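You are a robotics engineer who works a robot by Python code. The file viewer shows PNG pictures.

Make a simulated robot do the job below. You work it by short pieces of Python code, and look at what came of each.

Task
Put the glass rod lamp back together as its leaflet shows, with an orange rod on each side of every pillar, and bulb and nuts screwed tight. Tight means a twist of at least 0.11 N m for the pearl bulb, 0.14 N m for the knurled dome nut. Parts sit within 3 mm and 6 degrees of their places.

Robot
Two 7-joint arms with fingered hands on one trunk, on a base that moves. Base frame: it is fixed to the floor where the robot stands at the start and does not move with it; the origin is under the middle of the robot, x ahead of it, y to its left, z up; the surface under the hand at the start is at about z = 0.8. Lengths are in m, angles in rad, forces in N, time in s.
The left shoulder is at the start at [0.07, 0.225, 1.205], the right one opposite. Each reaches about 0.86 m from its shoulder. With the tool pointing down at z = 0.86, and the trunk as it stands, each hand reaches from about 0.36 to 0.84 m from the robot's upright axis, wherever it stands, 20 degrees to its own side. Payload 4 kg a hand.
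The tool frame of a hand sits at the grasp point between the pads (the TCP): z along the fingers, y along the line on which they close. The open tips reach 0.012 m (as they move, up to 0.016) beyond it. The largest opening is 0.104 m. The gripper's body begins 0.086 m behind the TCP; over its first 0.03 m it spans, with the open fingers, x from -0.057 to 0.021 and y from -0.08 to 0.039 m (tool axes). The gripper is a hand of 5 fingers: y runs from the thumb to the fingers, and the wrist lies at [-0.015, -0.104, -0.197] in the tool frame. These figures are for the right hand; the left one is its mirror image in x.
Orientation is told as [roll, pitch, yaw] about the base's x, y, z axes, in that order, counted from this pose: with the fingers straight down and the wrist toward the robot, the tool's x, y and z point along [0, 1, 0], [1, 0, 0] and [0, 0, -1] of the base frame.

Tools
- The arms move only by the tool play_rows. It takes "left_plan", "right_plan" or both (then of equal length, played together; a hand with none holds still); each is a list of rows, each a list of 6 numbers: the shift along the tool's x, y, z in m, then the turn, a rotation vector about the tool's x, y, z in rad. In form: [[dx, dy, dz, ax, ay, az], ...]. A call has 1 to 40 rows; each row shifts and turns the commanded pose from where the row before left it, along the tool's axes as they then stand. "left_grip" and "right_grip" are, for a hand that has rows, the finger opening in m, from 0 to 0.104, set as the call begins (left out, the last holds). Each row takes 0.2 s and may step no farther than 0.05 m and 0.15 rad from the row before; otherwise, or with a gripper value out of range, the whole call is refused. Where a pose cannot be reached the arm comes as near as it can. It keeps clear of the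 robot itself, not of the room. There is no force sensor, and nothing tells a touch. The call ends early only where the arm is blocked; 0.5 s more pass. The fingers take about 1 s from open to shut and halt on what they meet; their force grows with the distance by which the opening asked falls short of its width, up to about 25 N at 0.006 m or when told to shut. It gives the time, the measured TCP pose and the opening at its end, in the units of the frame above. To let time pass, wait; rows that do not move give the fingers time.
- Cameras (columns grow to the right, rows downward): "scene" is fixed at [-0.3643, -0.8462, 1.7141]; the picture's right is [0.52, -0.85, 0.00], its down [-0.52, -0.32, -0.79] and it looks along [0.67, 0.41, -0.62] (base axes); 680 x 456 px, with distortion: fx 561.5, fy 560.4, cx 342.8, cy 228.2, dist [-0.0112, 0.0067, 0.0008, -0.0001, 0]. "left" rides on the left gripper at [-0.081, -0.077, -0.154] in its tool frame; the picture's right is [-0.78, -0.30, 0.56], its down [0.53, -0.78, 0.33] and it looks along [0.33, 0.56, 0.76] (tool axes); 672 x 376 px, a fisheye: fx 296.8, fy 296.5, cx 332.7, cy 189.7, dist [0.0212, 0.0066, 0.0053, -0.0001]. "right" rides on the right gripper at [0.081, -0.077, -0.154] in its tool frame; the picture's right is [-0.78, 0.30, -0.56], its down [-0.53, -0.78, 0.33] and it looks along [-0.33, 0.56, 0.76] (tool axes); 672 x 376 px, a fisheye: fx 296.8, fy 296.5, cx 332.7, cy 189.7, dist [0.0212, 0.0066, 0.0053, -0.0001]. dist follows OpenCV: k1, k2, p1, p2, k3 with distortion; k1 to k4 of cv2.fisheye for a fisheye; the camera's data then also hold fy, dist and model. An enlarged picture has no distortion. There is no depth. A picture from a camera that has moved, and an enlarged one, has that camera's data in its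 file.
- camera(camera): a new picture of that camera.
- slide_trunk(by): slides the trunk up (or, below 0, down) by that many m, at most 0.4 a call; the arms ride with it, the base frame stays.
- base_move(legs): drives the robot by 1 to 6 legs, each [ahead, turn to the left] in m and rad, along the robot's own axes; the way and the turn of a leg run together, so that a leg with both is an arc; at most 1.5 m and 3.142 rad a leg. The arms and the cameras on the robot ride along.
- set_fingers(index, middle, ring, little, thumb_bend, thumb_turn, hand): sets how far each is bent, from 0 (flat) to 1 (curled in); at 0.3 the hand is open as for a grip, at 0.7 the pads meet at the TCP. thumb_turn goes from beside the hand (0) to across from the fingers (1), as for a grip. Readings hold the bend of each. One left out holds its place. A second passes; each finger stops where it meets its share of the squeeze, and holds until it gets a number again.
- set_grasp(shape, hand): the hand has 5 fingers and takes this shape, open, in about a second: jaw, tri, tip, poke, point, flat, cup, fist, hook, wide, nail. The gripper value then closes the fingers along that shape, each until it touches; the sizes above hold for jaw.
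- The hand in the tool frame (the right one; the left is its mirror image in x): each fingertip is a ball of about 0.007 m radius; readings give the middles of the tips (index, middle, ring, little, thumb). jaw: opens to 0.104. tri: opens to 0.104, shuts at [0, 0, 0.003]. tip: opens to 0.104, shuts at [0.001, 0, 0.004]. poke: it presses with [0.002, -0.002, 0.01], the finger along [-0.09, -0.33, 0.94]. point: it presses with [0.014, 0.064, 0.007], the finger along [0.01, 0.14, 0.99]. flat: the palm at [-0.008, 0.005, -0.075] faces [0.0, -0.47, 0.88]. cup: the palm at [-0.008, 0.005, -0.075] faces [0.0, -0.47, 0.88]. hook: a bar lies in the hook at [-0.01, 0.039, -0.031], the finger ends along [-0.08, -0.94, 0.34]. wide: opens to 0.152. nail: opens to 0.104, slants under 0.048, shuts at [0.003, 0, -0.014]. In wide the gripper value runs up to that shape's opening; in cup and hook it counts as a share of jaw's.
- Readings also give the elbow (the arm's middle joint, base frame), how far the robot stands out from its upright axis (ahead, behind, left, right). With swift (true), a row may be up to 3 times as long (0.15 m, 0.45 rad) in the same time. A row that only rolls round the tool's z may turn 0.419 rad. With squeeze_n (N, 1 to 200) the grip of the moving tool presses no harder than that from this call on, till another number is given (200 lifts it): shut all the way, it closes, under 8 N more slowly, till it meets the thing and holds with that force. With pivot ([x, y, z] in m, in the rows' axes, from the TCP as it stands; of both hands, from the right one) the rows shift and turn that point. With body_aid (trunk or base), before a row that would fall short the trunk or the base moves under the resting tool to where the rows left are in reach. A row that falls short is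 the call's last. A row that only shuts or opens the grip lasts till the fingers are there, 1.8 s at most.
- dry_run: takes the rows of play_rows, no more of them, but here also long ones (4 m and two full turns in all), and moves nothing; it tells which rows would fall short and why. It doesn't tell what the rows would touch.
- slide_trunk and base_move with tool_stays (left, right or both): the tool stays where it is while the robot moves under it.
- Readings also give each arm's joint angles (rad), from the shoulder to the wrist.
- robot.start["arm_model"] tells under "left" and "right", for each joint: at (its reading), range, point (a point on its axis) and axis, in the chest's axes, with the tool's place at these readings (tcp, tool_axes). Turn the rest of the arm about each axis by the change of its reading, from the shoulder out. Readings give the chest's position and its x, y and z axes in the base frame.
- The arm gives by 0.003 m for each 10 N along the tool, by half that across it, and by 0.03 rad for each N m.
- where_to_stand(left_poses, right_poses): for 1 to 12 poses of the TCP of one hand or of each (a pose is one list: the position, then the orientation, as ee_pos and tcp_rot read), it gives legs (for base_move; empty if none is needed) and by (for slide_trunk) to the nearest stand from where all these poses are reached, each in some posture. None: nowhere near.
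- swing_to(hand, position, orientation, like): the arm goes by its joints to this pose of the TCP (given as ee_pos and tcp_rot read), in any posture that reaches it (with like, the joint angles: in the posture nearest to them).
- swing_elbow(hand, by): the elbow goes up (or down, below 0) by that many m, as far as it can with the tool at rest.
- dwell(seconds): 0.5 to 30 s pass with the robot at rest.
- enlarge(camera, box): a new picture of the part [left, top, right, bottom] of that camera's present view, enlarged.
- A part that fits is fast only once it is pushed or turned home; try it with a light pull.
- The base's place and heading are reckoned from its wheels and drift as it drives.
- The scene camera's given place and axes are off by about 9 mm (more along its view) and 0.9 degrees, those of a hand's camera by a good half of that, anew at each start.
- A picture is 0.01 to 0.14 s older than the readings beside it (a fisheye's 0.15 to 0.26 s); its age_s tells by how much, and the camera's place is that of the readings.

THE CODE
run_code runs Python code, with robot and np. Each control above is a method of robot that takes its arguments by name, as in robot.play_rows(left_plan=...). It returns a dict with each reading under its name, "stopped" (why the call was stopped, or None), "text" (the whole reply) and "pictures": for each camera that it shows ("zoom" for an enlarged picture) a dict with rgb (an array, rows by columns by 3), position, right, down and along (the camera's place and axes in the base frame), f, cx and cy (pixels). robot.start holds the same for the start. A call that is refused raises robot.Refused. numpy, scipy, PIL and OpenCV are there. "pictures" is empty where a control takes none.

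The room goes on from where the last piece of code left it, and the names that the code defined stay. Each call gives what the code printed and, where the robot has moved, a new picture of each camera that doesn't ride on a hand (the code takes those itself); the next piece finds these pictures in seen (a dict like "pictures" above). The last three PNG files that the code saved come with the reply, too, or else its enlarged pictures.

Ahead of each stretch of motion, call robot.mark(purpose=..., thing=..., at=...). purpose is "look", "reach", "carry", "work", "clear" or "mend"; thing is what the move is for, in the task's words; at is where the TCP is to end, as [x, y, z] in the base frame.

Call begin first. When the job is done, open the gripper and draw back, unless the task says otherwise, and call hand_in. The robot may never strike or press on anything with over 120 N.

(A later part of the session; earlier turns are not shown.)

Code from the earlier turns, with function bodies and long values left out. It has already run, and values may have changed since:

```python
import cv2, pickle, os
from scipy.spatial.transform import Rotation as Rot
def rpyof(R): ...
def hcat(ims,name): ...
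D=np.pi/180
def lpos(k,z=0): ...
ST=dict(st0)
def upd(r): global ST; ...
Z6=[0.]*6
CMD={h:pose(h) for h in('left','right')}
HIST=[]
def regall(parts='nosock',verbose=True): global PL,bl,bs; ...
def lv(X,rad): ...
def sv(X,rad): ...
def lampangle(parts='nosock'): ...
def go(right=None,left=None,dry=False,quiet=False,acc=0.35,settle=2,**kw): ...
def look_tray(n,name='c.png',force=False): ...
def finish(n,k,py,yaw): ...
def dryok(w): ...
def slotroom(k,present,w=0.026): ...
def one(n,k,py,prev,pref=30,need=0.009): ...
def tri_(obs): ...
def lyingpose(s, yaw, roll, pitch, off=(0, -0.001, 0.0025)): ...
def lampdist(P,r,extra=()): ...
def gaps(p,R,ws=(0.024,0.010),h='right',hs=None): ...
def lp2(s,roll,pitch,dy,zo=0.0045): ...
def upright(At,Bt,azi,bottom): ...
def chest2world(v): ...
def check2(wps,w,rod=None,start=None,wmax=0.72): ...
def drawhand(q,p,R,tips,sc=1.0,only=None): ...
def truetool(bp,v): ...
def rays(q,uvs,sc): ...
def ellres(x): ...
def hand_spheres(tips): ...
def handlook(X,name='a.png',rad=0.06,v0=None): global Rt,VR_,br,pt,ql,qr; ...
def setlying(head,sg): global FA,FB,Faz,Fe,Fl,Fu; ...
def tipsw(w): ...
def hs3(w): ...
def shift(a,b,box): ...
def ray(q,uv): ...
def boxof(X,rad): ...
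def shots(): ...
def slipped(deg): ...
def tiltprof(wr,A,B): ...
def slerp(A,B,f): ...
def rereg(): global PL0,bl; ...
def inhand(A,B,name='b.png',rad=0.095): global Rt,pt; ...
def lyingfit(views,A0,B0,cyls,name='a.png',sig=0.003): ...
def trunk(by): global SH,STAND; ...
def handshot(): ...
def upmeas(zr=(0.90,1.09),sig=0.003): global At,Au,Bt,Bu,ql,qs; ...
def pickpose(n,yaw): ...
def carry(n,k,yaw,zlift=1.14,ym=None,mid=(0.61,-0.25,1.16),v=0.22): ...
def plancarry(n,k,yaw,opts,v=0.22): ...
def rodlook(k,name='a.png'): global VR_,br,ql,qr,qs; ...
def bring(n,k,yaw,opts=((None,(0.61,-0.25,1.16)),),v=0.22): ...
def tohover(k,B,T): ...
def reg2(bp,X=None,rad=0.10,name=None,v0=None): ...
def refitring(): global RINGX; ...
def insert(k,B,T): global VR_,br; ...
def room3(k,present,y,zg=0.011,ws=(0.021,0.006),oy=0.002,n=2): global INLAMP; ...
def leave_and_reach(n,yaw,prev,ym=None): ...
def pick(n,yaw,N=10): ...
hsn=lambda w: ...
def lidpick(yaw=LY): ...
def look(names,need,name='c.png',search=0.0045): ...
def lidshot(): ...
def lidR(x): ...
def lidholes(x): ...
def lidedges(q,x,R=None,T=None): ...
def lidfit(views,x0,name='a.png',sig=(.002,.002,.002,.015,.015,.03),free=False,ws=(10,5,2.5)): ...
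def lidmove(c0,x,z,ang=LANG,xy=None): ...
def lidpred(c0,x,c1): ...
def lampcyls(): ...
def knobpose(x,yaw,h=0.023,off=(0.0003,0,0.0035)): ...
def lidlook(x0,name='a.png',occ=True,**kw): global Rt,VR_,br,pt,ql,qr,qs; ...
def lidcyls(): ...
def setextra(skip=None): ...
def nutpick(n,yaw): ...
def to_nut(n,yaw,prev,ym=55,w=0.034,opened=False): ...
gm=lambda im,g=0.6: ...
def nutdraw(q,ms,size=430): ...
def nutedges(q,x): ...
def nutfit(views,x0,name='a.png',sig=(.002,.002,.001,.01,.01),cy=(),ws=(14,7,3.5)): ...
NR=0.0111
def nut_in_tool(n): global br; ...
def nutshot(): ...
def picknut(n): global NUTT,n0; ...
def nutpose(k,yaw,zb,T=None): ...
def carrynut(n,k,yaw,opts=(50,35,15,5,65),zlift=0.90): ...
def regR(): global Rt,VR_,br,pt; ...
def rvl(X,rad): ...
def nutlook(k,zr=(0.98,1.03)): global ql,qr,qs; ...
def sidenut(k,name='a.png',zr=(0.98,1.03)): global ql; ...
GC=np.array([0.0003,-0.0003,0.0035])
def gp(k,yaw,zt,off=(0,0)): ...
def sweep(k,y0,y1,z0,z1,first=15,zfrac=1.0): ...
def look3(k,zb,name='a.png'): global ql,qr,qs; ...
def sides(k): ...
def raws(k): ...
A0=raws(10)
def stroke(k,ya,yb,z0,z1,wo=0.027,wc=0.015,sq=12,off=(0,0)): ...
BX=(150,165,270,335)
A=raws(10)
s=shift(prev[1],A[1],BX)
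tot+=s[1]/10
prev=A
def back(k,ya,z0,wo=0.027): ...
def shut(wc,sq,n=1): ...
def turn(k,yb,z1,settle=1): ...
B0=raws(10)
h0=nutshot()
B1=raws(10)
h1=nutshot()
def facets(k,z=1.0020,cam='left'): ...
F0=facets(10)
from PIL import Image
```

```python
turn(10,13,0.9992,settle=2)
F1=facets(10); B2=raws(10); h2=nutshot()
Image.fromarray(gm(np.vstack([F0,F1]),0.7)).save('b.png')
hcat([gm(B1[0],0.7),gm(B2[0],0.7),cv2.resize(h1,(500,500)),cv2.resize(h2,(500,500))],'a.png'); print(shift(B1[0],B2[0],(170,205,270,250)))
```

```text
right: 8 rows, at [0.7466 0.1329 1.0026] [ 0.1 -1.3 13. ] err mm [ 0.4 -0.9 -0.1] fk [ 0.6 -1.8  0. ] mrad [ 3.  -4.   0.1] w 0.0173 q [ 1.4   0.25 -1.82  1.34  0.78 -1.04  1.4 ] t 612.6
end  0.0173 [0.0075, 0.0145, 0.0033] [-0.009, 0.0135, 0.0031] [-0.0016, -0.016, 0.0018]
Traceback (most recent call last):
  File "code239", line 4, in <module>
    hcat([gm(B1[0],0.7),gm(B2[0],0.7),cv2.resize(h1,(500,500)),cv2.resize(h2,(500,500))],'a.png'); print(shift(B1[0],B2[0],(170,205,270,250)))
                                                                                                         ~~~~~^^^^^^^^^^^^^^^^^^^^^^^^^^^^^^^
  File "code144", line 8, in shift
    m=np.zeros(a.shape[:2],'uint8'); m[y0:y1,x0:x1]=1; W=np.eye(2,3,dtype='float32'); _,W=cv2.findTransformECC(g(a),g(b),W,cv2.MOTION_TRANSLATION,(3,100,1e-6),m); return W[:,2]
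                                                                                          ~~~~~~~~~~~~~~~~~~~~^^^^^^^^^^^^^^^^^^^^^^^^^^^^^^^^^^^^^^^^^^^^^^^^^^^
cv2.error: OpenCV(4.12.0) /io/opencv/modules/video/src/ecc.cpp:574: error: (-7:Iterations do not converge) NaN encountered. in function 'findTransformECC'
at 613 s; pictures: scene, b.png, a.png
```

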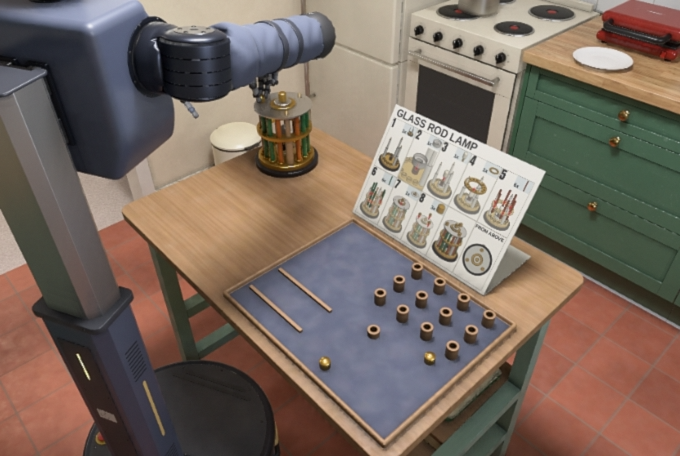

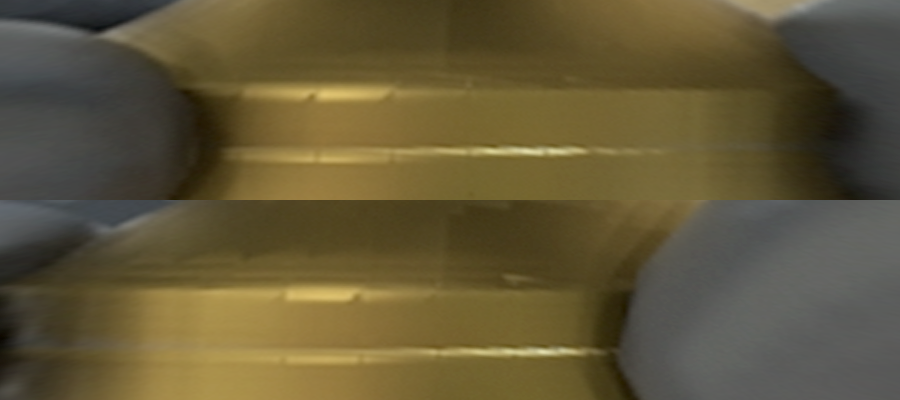

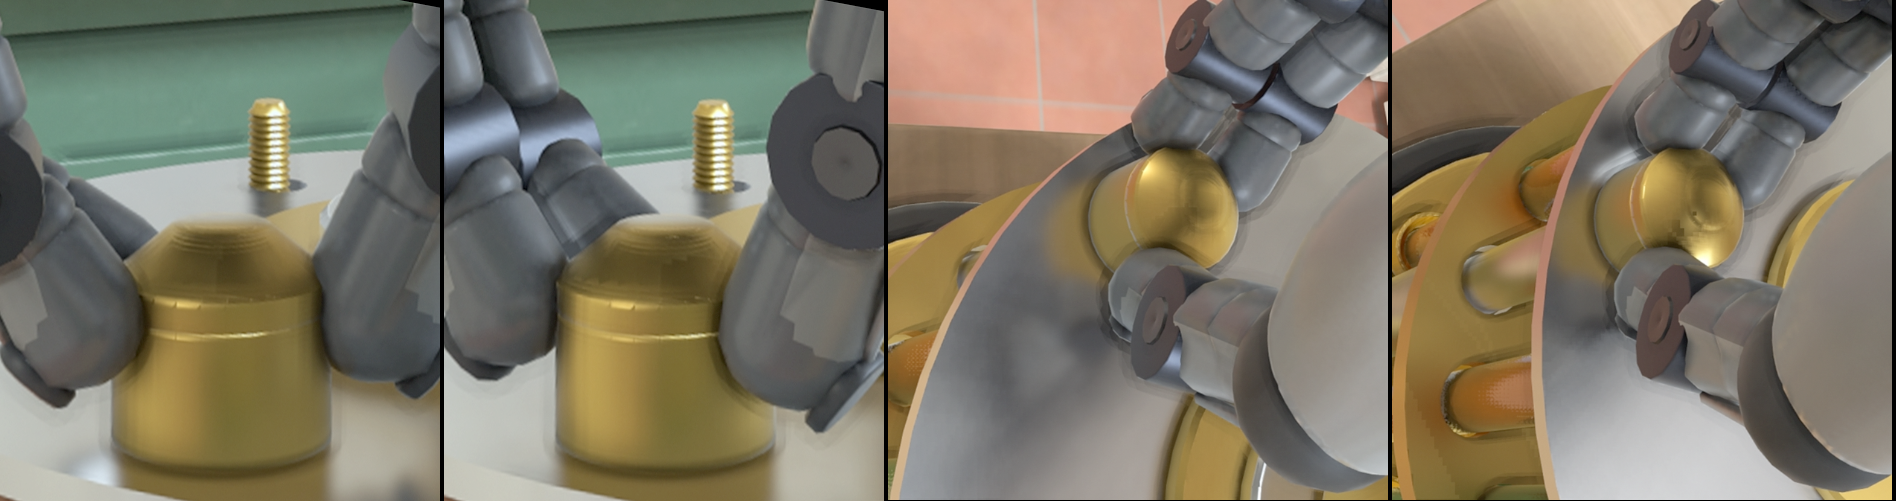

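```python
turn(10,-19,0.9992,settle=2)
F2=facets(10); B3=raws(10); h3=nutshot()
Image.fromarray(gm(np.vstack([F0,F1,F2]),0.7)).save('b.png')
hcat([gm(B3[0],0.7),gm(B3[1],0.7),cv2.resize(h2,(500,500)),cv2.resize(h3,(500,500))],'a.png')
```

```text
right: 8 rows, at [0.7467 0.1331 1.0028] [  0.5  -1.  -19. ] err mm [ 0.7 -0.6  0.1] fk [-0.8  0.2  0.8] mrad [ 8.3 -3.4 -0.2] w 0.0158 q [ 1.39  0.07 -1.78  1.17  0.81 -1.4   1.82] t 614.3
end  0.0158 [0.0075, 0.0145, 0.0033] [-0.009, 0.0135, 0.0031] [0.0003, -0.0158, 0.0026]
at 614 s; pictures: scene, b.png, a.png
```

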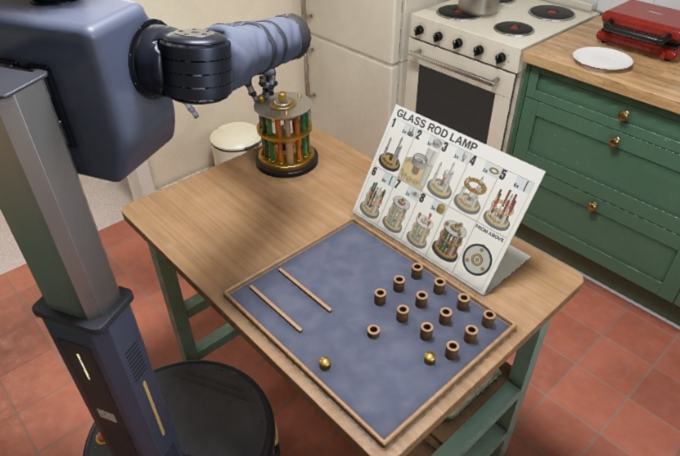

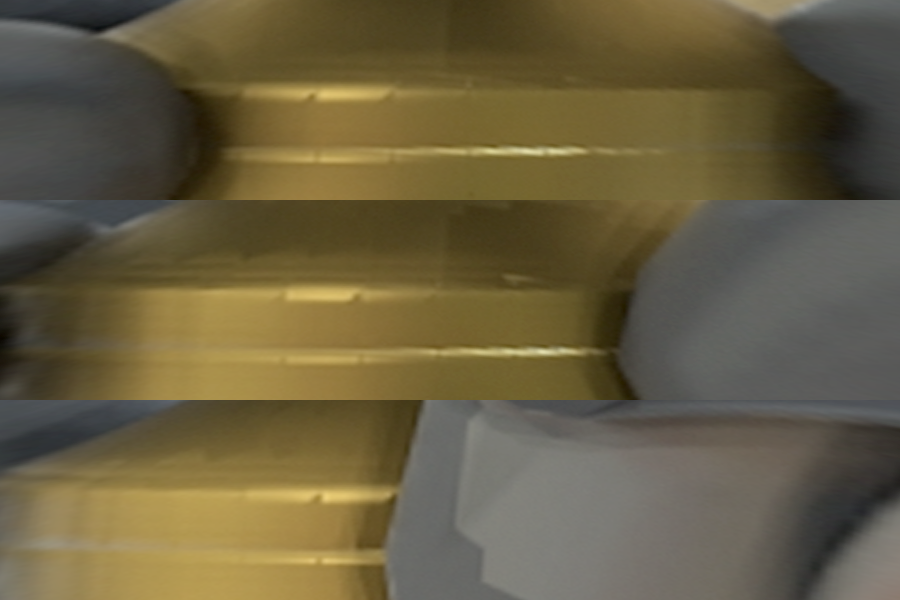

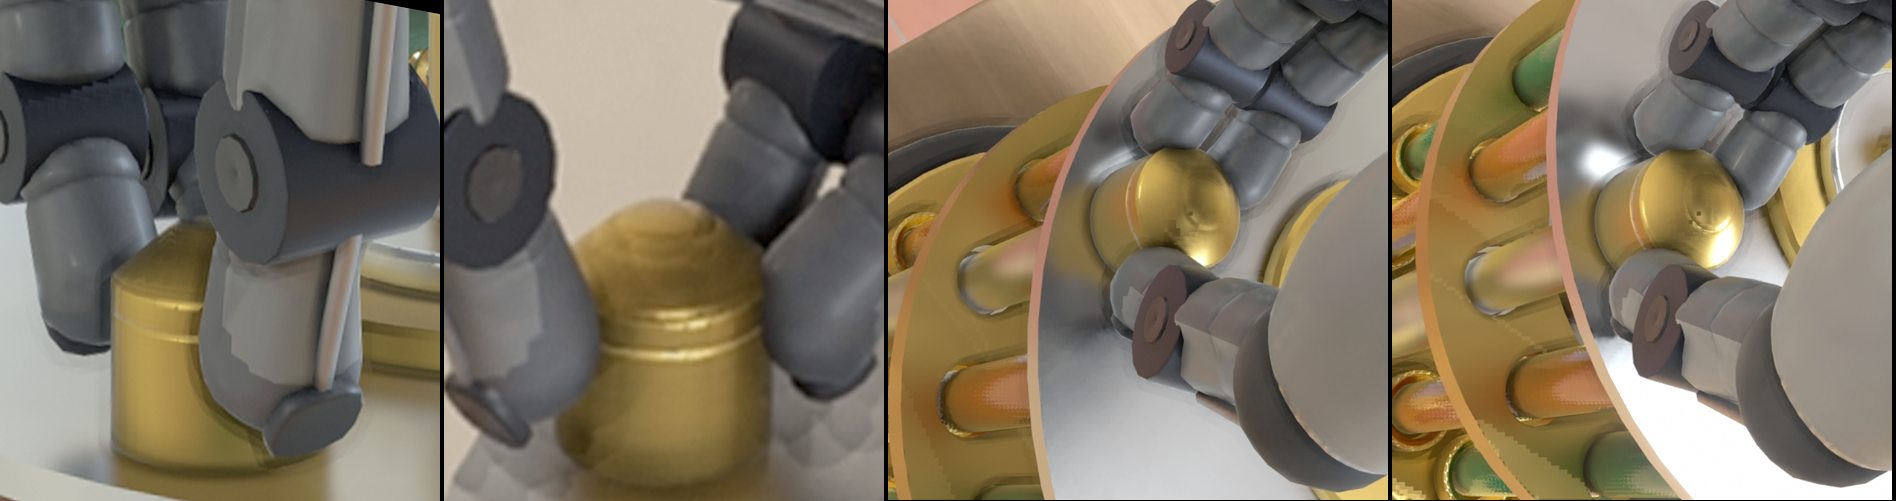

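```python
turn(10,-50,0.9992,settle=2)
A=raws(10); s=shift(prev[1],A[1],BX); tot+=s[1]/10; print('advance',np.round(s/10,2),'total',round(tot,2),'from A0',shift(A0[1],A[1],BX)); h4=nutshot()
hcat([gm(a,0.7) for a in(prev[0],A[0],A[1])]+[cv2.resize(h4,(500,500))],'a.png'); prev=A
```

```text
right: 8 rows, at [0.7465 0.1331 1.003 ] [  0.7  -0.9 -49.7] err mm [ 0.7 -0.6  0.3] fk [ 0.5 -1.3 -0.8] mrad [ 9.6 -7.6  4.9] w 0.0162 q [ 1.31 -0.14 -1.65  0.77  0.82 -1.66  2.06] t 616.1
end  0.0162 [0.0091, 0.0136, 0.0039] [-0.009, 0.0135, 0.0031] [0.0003, -0.0158, 0.0026]
advance [-0.25  0.42] total 3.3 from A0 [-2.8038 32.1114]
at 616 s; pictures: scene, a.png
```

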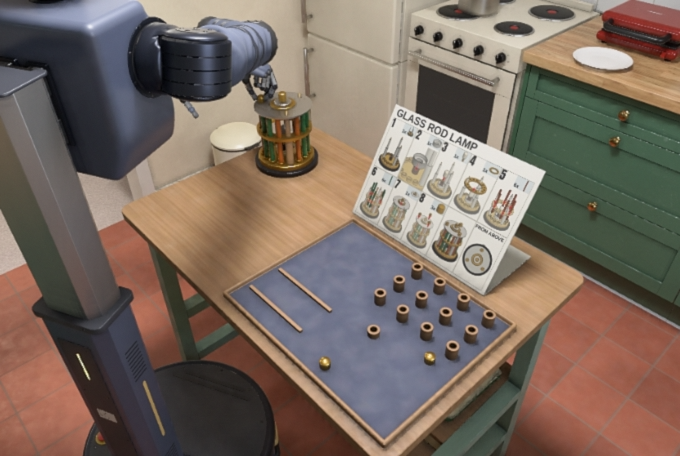

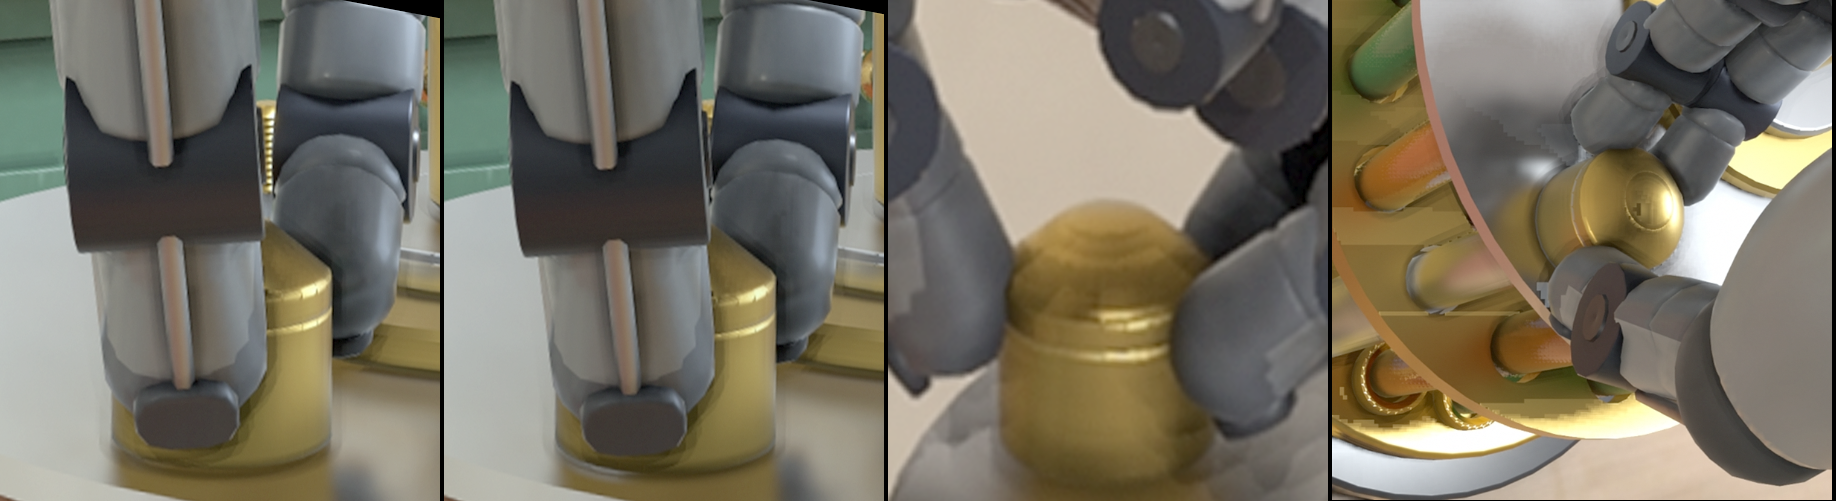

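```python
back(10,105,0.9990); shut(0.0142,18,1)
turn(10,45,0.9989); F0=facets(10); B1=raws(10); h1=nutshot()
turn(10,13,0.9989,settle=2); F1=facets(10); B2=raws(10); h2=nutshot()
Image.fromarray(gm(np.vstack([F0,F1]),0.7)).save('b.png')
hcat([gm(B1[0],0.7),gm(B2[0],0.7),cv2.resize(h1,(500,500)),cv2.resize(h2,(500,500))],'a.png'); print(lampangle())
```

```text
grip 0.0174 [0.0079, 0.0141, 0.003] [-0.0088, 0.0138, 0.0032] [0.0013, -0.0151, 0.0022]
right: 11 rows, at [0.7462 0.1324 1.0029] [ 0.1 -0.9 45.3] err mm [-0.1 -1.6  0.5] fk [-0.7 -0.8  0.4] mrad [-1.   2.4  4.6] w 0.0169 q [ 1.46  0.33 -1.88  1.31  1.12 -0.63  0.69] t 626.0
end  0.0169 [0.0079, 0.0141, 0.003] [-0.0085, 0.0139, 0.0021] [0.0008, -0.0146, 0.0023]
right: 8 rows, at [0.7454 0.1332 1.0035] [-0.  -1.  13.1] err mm [-0.8 -0.6  1.1] fk [-0.7 -0.1  0.5] mrad [ 0.1 -0.5  1.1] w 0.0174 q [ 1.42  0.24 -1.83  1.35  0.79 -1.04  1.41] t 628.1
end  0.0174 [0.0089, 0.0138, 0.0035] [-0.0085, 0.0139, 0.0021] [0.0008, -0.0146, 0.0023]
(array([-0.07,  0.27,  0.05]), np.float64(0.38))
at 628 s; pictures: scene, b.png, a.png
```

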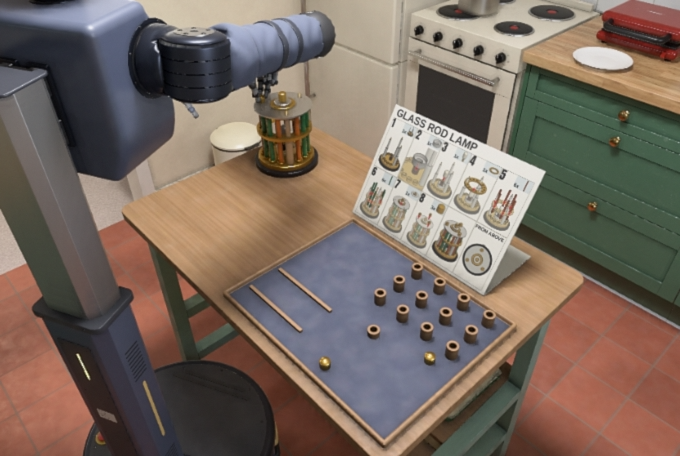

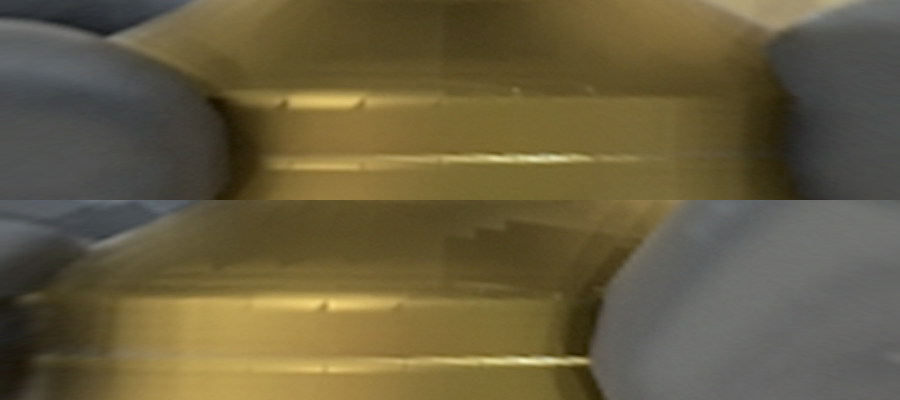

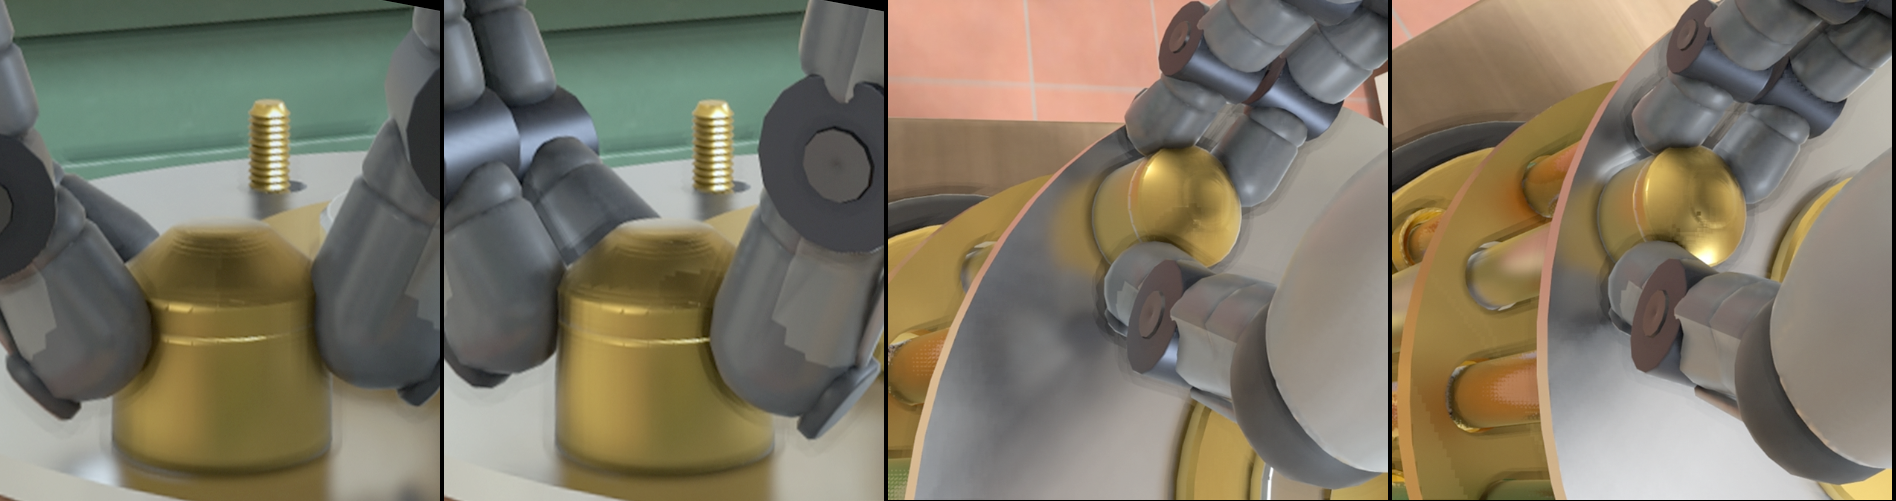

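```python
turn(10,-19,0.9989,settle=1); F2=facets(10); h3=nutshot()
Image.fromarray(gm(np.vstack([F0,F1,F2]),0.7)).save('b.png')
hcat([cv2.resize(h2,(500,500)),cv2.resize(h3,(500,500))],'a.png')
```

```text
right: 7 rows, at [0.7455 0.1336 1.0035] [  0.1  -1.3 -18.7] err mm [-0.5 -0.1  1.1] fk [-0.4  0.4 -0.2] mrad [ 0.4 -4.9  4.7] w 0.0157 q [ 1.38  0.07 -1.78  1.16  0.8  -1.41  1.81] t 630.0
end  0.0157 [0.0095, 0.0139, 0.0039] [-0.0085, 0.0139, 0.0021] [0.0008, -0.0146, 0.0023]
at 630 s; pictures: scene, b.png, a.png
```

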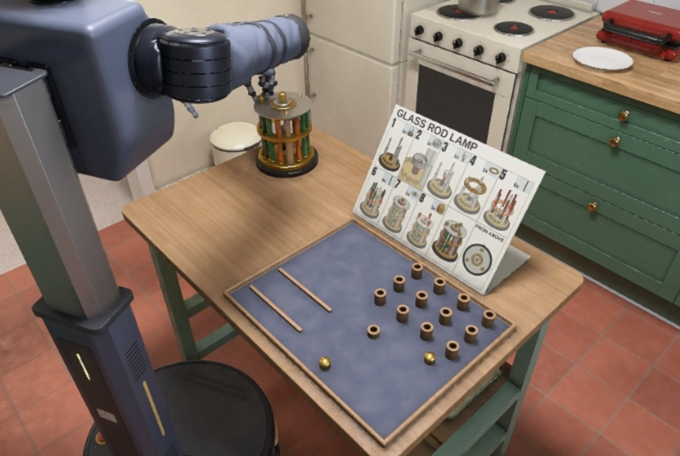

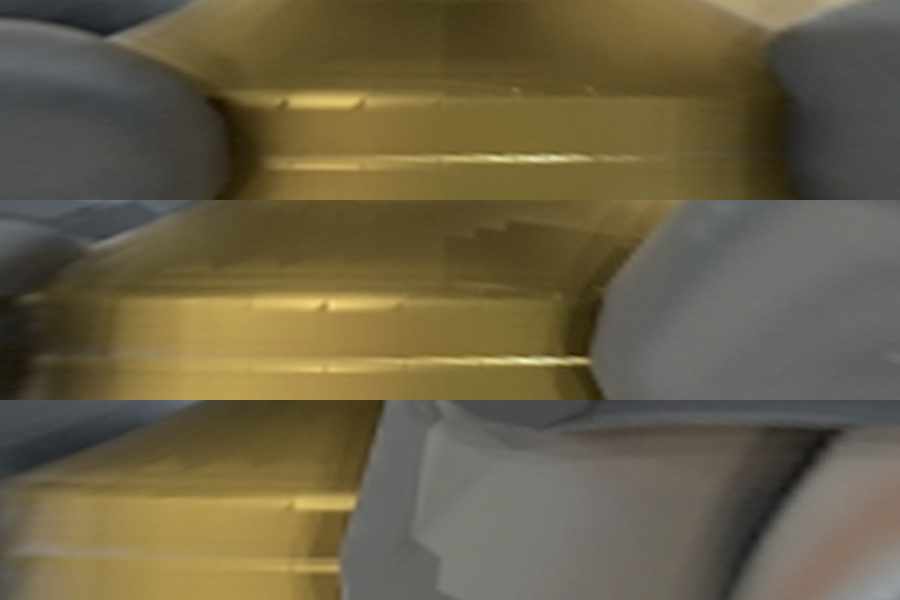

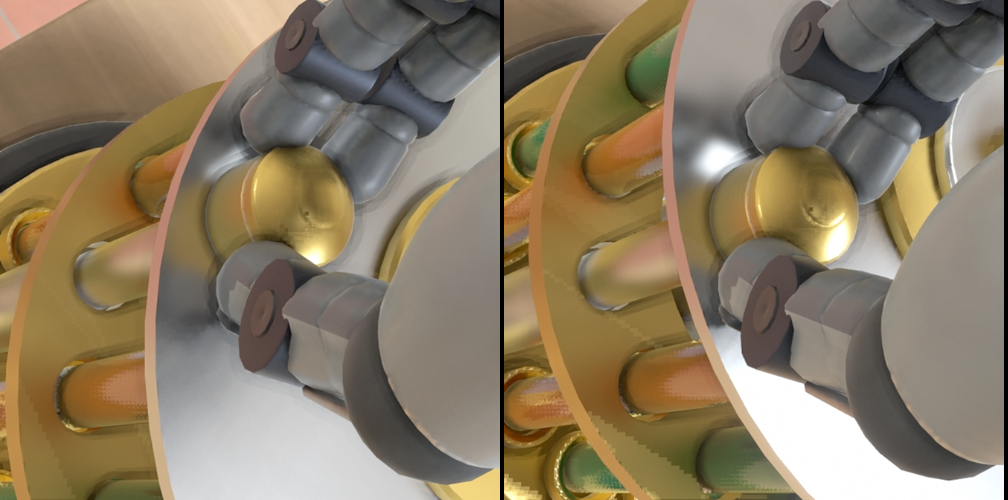

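```python
turn(10,-50,0.9989,settle=2)
A=raws(10); s=shift(prev[1],A[1],BX); tot+=s[1]/10; print('advance',np.round(s/10,2),'total',round(tot,2),'from A0',shift(A0[1],A[1],BX)); h4=nutshot()
hcat([gm(a,0.7) for a in(prev[0],A[0],A[1])]+[cv2.resize(h4,(500,500))],'a.png'); prev=A; F3=facets(10); Image.fromarray(gm(F3,0.7)).save('b.png')
```

```text
right: 8 rows, at [0.7461 0.135  1.0022] [  0.1  -1.  -49.7] err mm [ 0.3  1.3 -0.2] fk [ 0.2 -0.   0.6] mrad [ 0.2 -1.1  5.7] w 0.0165 q [ 1.32 -0.16 -1.68  0.76  0.85 -1.66  2.06] t 632.1
end  0.0165 [0.0095, 0.0139, 0.0039] [-0.0091, 0.0152, 0.0037] [0.0008, -0.0146, 0.0023]
advance [0.05 0.37] total 3.67 from A0 [-0.3614 35.4763]
at 632 s; pictures: scene, a.png, b.png
```

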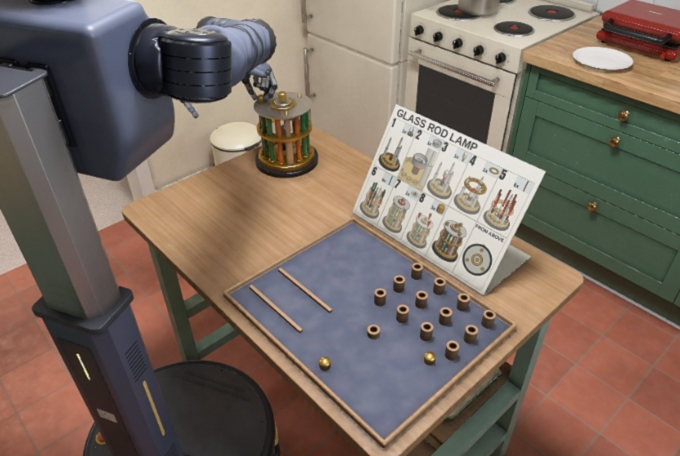

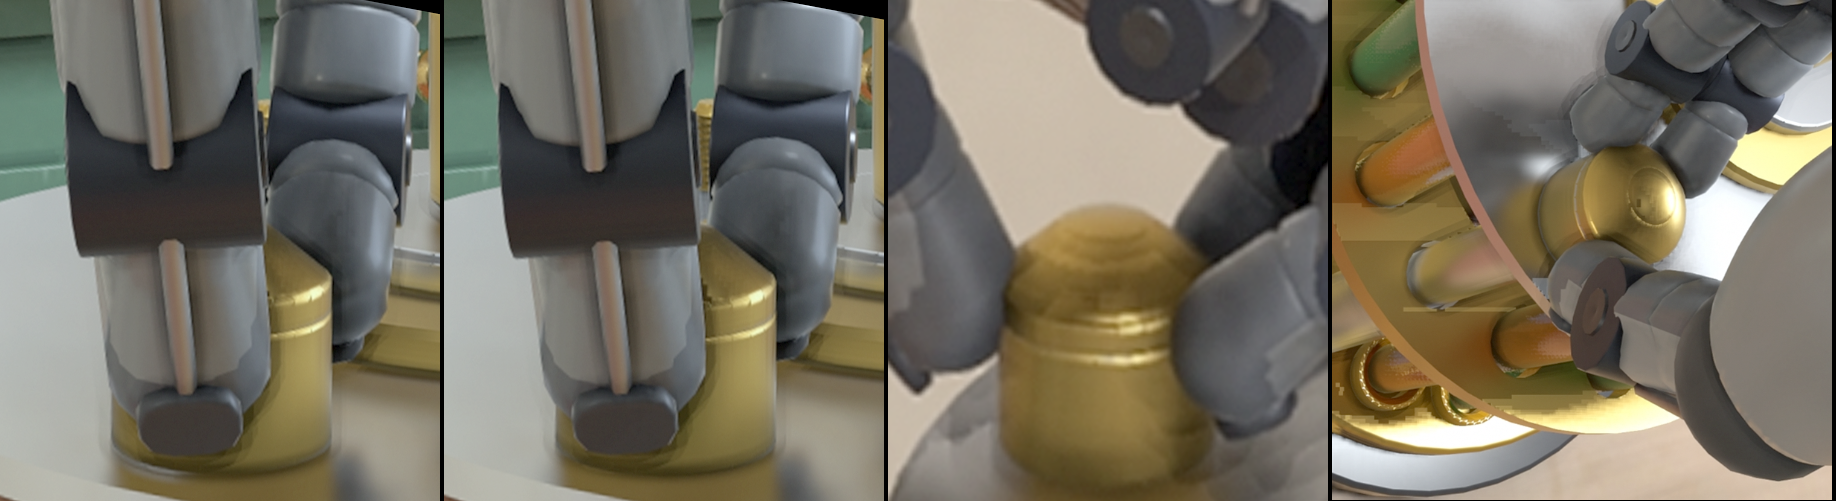

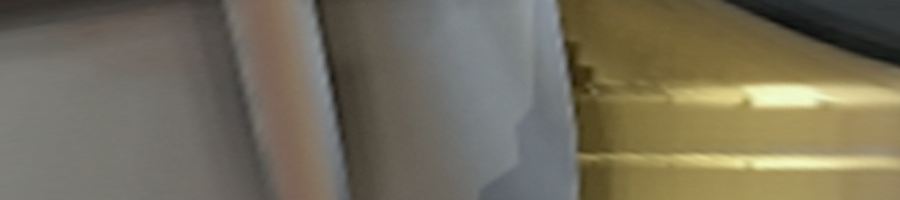

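```python
for h,c,m,f,q in HIST[-32:]:
    e=lambda X:np.round(Rot.from_matrix(X[1]@c[1].T).as_rotvec()*1000,1)
    print(round(rpyof(c[1])[2]/D),e(m),e(f),np.round((m[0]-c[0])*1000,1),np.round((f[0]-c[0])*1000,1))
hh=[h0,h1,h2,h3,h4]; print(h0.shape)
hcat([cv2.resize(a[60:420,170:470] if False else a,(600,600)) for a in (h0,h4)],'a.png')
```

```text
60 [-7.4 -2.  -2.4] [-4.5 -4.1 -5. ] [-1.5 -0.9  2.4] [-0.7 -1.3  2.7]
50 [ 4.8  2.5 -0.5] [ 6.2  2.4 -1.4] [-1.4  0.4 -1. ] [-0.9  1.3 -0.7]
50 [ 2.4  5.8 -1.5] [ 4.5  4.7 -1.2] [-1.6 -0.6  0.5] [-2.9 -0.9  0.9]
50 [2.7 4.8 3. ] [2.4 4.  3.8] [-1.5  0.3  1.4] [-1.5 -0.2 -0.6]
50 [ 5.1 -0.8  2.1] [3.7 3.  1.7] [-1.7  0.1 -0.2] [-2.6 -0.5 -0.5]
-45 [ 2.3 -0.1 -2.9] [ 3.1 -1.5 -0.8] [-1.5 -0.5 -0.6] [-1.7 -0.5 -0. ]
90 [2.5 5.  1.3] [-0.2  4.8  0.8] [1.1 0.1 0.2] [ 0.4 -1.3 -0.5]
-45 [ 1.7  0.3 -1.6] [ 3.  -2.  -0.3] [-0.2 -0.1 -0.9] [-0.4 -0.2  0.5]
90 [4.5 3.  1.3] [5.6 0.9 3.5] [-1.  -0.2 -0.4] [0.1 2.  0.4]
-45 [ 6.  -6.7  2.6] [ 4.3 -5.1  2.6] [ 0.5 -1.9  0.5] [ 1.  -0.8  2. ]
105 [2.3 8.9 1.6] [3.6 6.5 0.3] [ 0.4  1.1 -0. ] [ 0.9  1.3 -0.8]
-50 [ 2.   3.  -2.4] [ 2.2  2.  -1.9] [-0.6 -0.9 -0.2] [-1.1  0.8  0.2]
105 [6.8 3.9 0.4] [4.8 4.6 1. ] [-0.   1.2  1.3] [-0.6  1.4  1.6]
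-50 [-1.8 -0.2 -1.4] [-1.2 -0.3 -2.1] [-0.6 -0.3  0.8] [-0.2 -0.1  1.5]
105 [5.  6.5 0.5] [5.5 3.8 0.4] [-1.3  1.   1.1] [-0.6  0.1  1.1]
-50 [ 3.5  4.3 -0.4] [ 5.1  1.4 -0.6] [-0.  -0.3  0.3] [-1.   0.3 -0.2]
105 [3.4 0.9 3.4] [ 2.6 -0.8  3.3] [-1.8  0.2  0.2] [-0.5 -1.1  0.7]
-50 [ 5.3  0.6 -0.3] [ 5.2 -0.2 -1.4] [ 0.1  0.7 -0.9] [-0.3 -1.5 -0.1]
105 [6.6 0.7 4.4] [ 5.8 -1.3  4.5] [-0.   1.2  0.7] [-0.4  0.9  1.4]
-50 [ 1.5 -2.6  1.7] [ 1.3 -1.9  0.9] [-0.3 -0.3 -0.5] [0.2 1.4 0.4]
105 [ 1.3 -2.8  1.4] [ 2.8 -2.9  0.6] [0.6 0.1 1. ] [ 0.4 -0.5 -0.2]
-50 [6.7 0.5 6.7] [ 6.9 -1.2  7.8] [-0.1  0.7  0.1] [-1.2  2.3  0.7]
105 [1.7 3.6 7.5] [4.  1.5 6.1] [-0.2  0.9 -1.2] [-0.8  2.4  0.5]
45 [6.  2.5 5.7] [5.  1.9 5.7] [-0.9 -1.3 -0.5] [ 0.7 -1.2 -3. ]
13 [ 3.  -4.   0.1] [ 0.9 -5.8  2.1] [ 0.4 -0.9 -0.1] [ 0.6 -1.8  0. ]
-19 [ 8.3 -3.4 -0.2] [ 8.3 -3.2  4.5] [ 0.7 -0.6  0.1] [-0.8  0.2  0.8]
-50 [ 9.6 -7.6  4.9] [ 8.1 -7.7  7.6] [ 0.7 -0.6  0.3] [ 0.5 -1.3 -0.8]
105 [3.4 5.  1.5] [4.2 4.9 0.1] [0.1 0.7 1. ] [-0.1  0.8 -0.4]
45 [-1.   2.4  4.6] [-1.9 -0.2  5.9] [-0.1 -1.6  0.5] [-0.7 -0.8  0.4]
13 [ 0.1 -0.5  1.1] [ 0.6 -1.5  1.3] [-0.8 -0.6  1.1] [-0.7 -0.1  0.5]
-19 [ 0.4 -4.9  4.7] [ 0.5 -4.   4.9] [-0.5 -0.1  1.1] [-0.4  0.4 -0.2]
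-50 [ 0.2 -1.1  5.7] [-0.4 -2.8  6.6] [ 0.3  1.3 -0.2] [ 0.2 -0.   0.6]
(672, 672, 3)
at 632 s; pictures: a.png
```

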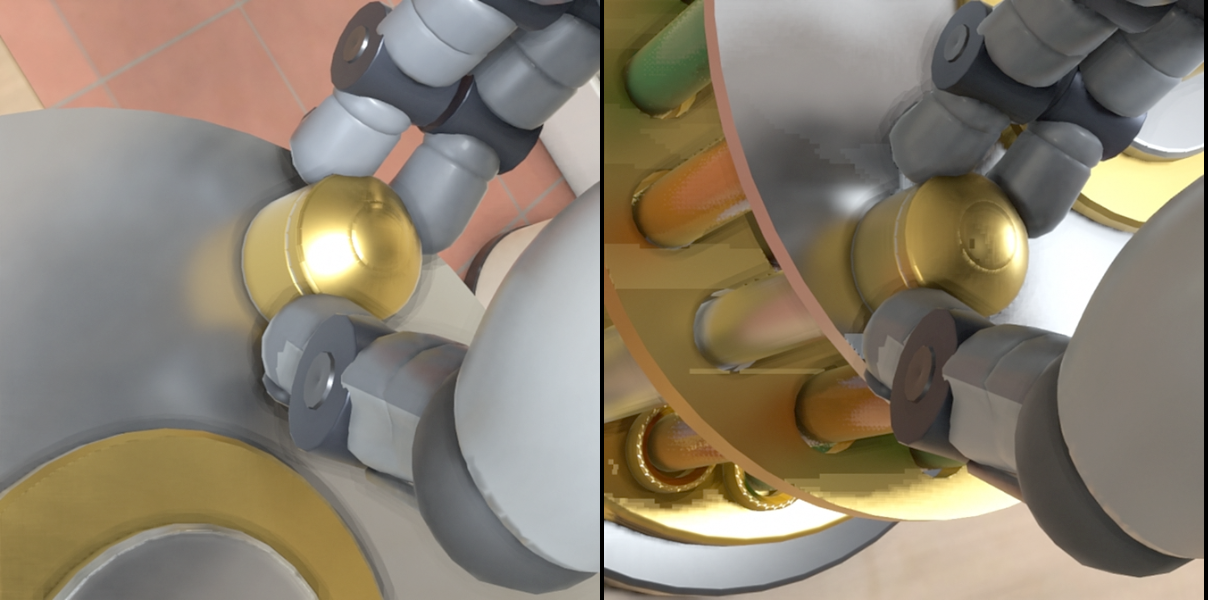

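```python
back(10,85,0.9987); shut(0.0142,18,1); G0=facets(10); h0=nutshot()
turn(10,53,0.9987); F0=facets(10); B1=raws(10); h1=nutshot()
Image.fromarray(gm(np.vstack([G0,F0]),0.7)).save('b.png')
hcat([gm(B1[0],0.7),cv2.resize(h0,(500,500)),cv2.resize(h1,(500,500))],'a.png')
```

```text
grip 0.0168 [0.0079, 0.0143, 0.0032] [-0.0091, 0.0128, 0.0036] [0.0001, -0.0148, 0.0023]
right: 7 rows, at [0.746  0.1332 1.0015] [ 0.1 -0.9 53.5] err mm [-0.3 -0.8 -0.7] fk [ 0.3 -0.5  0.9] mrad [0.  2.5 9. ] w 0.0155 q [ 1.41  0.35 -1.81  1.26  1.28 -0.61  0.36] t 640.8
end  0.0155 [0.0092, 0.0124, 0.0033] [-0.0091, 0.0128, 0.0036] [-0.0006, -0.017, 0.0027]
at 641 s; pictures: scene, b.png, a.png
```

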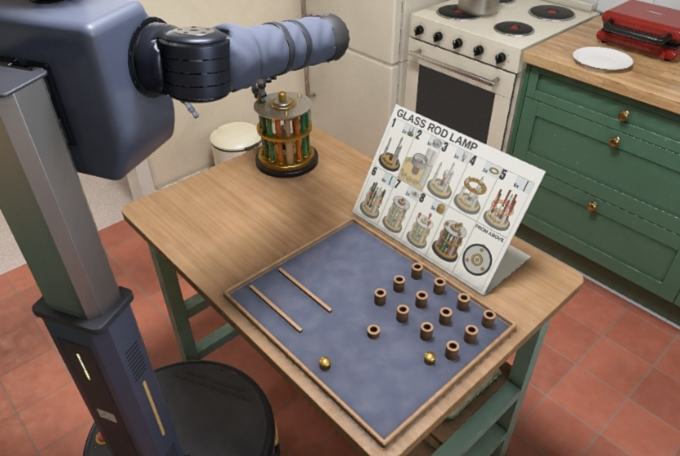

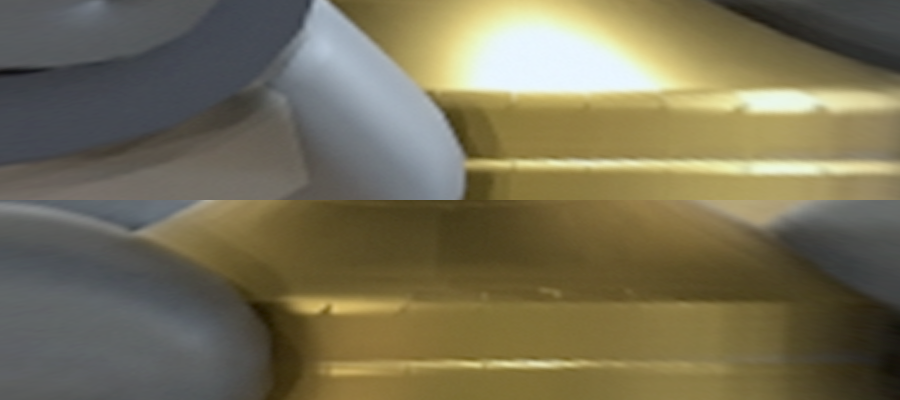

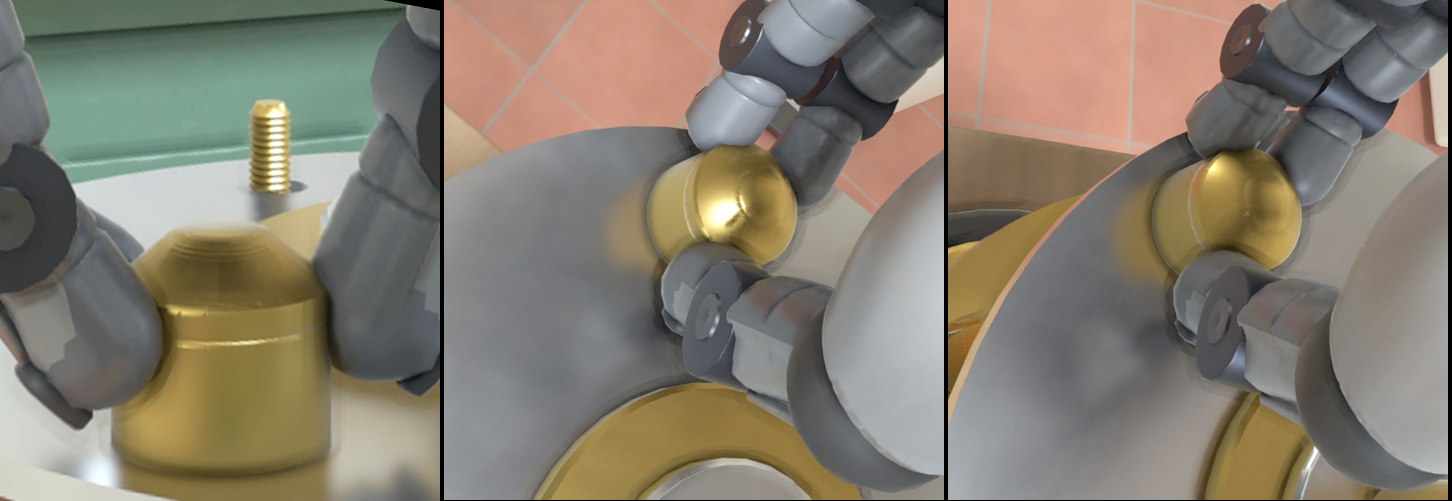

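```python
turn(10,33.7,0.9987,settle=2); F1=facets(10); B2=raws(10); h2=nutshot()
Image.fromarray(gm(np.vstack([G0,F0,F1]),0.7)).save('b.png')
hcat([gm(B2[0],0.7),cv2.resize(h0,(500,500)),cv2.resize(h2,(500,500))],'a.png'); print(lampangle())
```

```text
right: 7 rows, at [0.7457 0.1342 1.0034] [ 0.  -1.  33.8] err mm [-0.6  0.3  1.2] fk [ 0.2 -0.2  0.8] mrad [-0.3  0.4  1.8] w 0.016 q [ 1.4   0.32 -1.78  1.34  0.91 -0.8   0.96] t 642.7
end  0.016 [0.0081, 0.0131, 0.0044] [-0.0092, 0.0137, 0.003] [0.0021, -0.0153, 0.0026]
(array([-0.11,  0.28,  0.06]), np.float64(0.37))
at 643 s; pictures: scene, b.png, a.png
```

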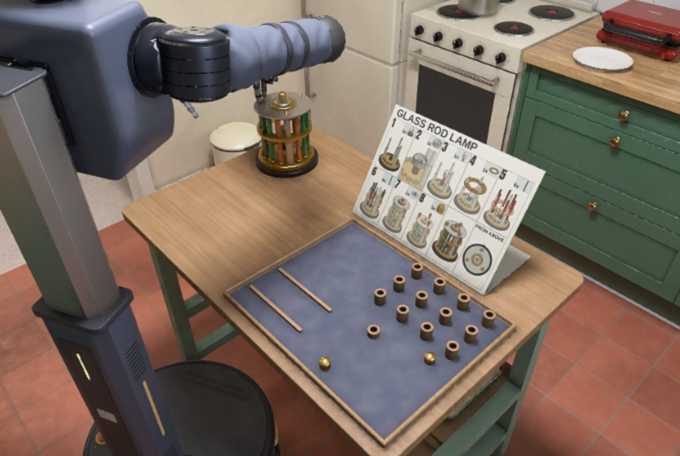

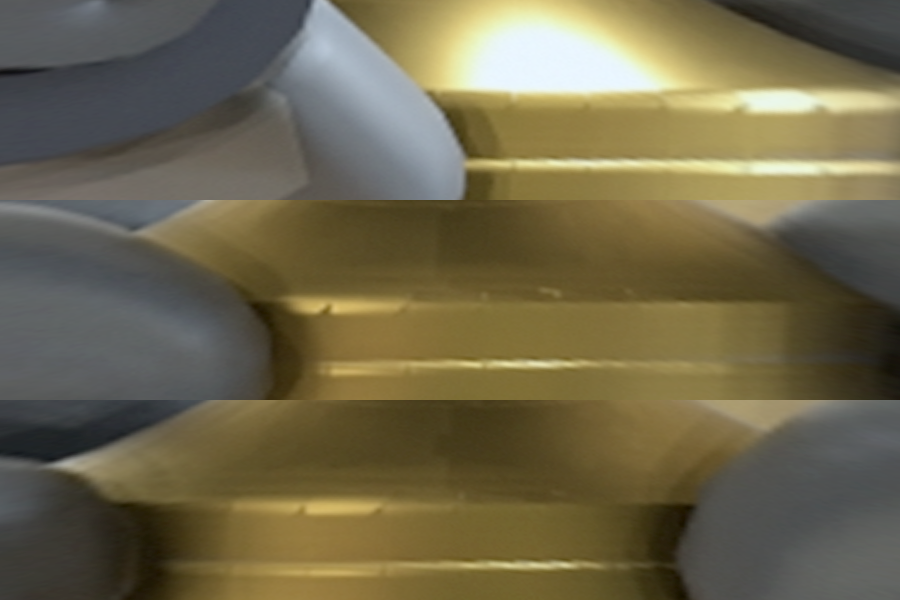

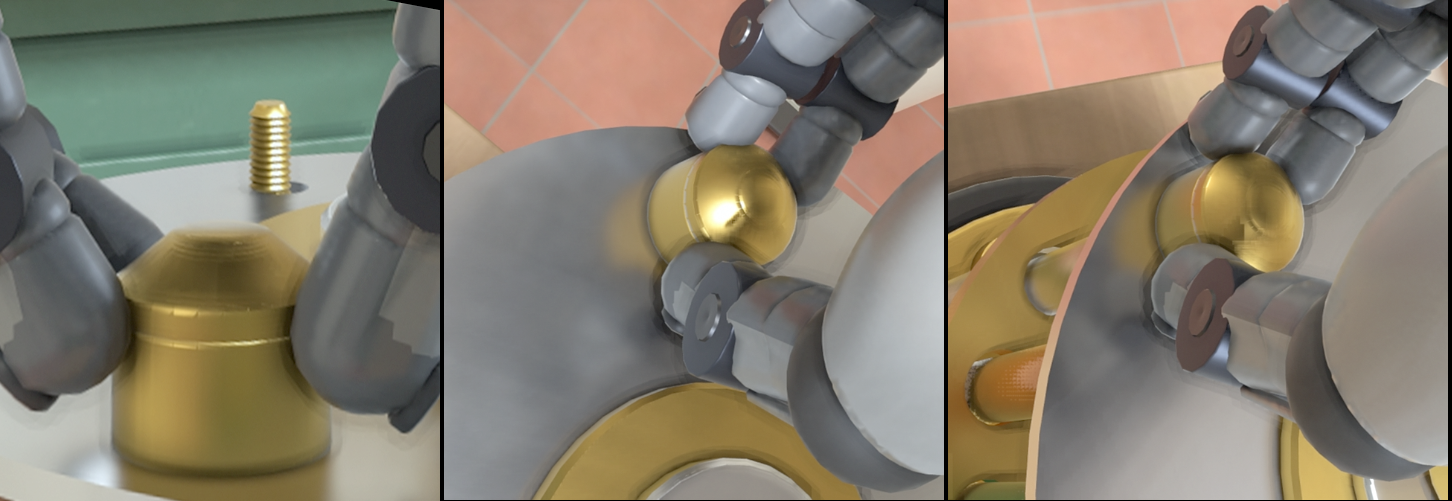

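```python
turn(10,-11.3,0.9987,settle=2); F2=facets(10); B3=raws(10); h3=nutshot()
Image.fromarray(gm(np.vstack([F0,F1,F2]),0.7)).save('b.png')
hcat([gm(B3[1],0.7),cv2.resize(h2,(500,500)),cv2.resize(h3,(500,500))],'a.png'); print(lampangle())
for bx in ((170,190,260,250),(150,330,270,375)):
    try: print(shift(prev[1],B3[1],bx))
    except Exception as e: print('x')
```

```text
right: 10 rows, at [0.7449 0.1328 1.0014] [  0.2  -0.9 -11.1] err mm [-1.2 -0.9 -0.8] fk [-0.8 -0.6 -0.9] mrad [3.2 0.8 3.3] w 0.0164 q [ 1.34  0.12 -1.72  1.22  0.73 -1.35  1.7 ] t 644.9
end  0.0164 [0.0087, 0.0146, 0.0041] [-0.0092, 0.0137, 0.003] [0.0005, -0.0155, 0.0029]
(array([-0.07,  0.26,  0.03]), np.float64(0.39))
x
[4.1026 0.4785]
at 645 s; pictures: scene, b.png, a.png
```

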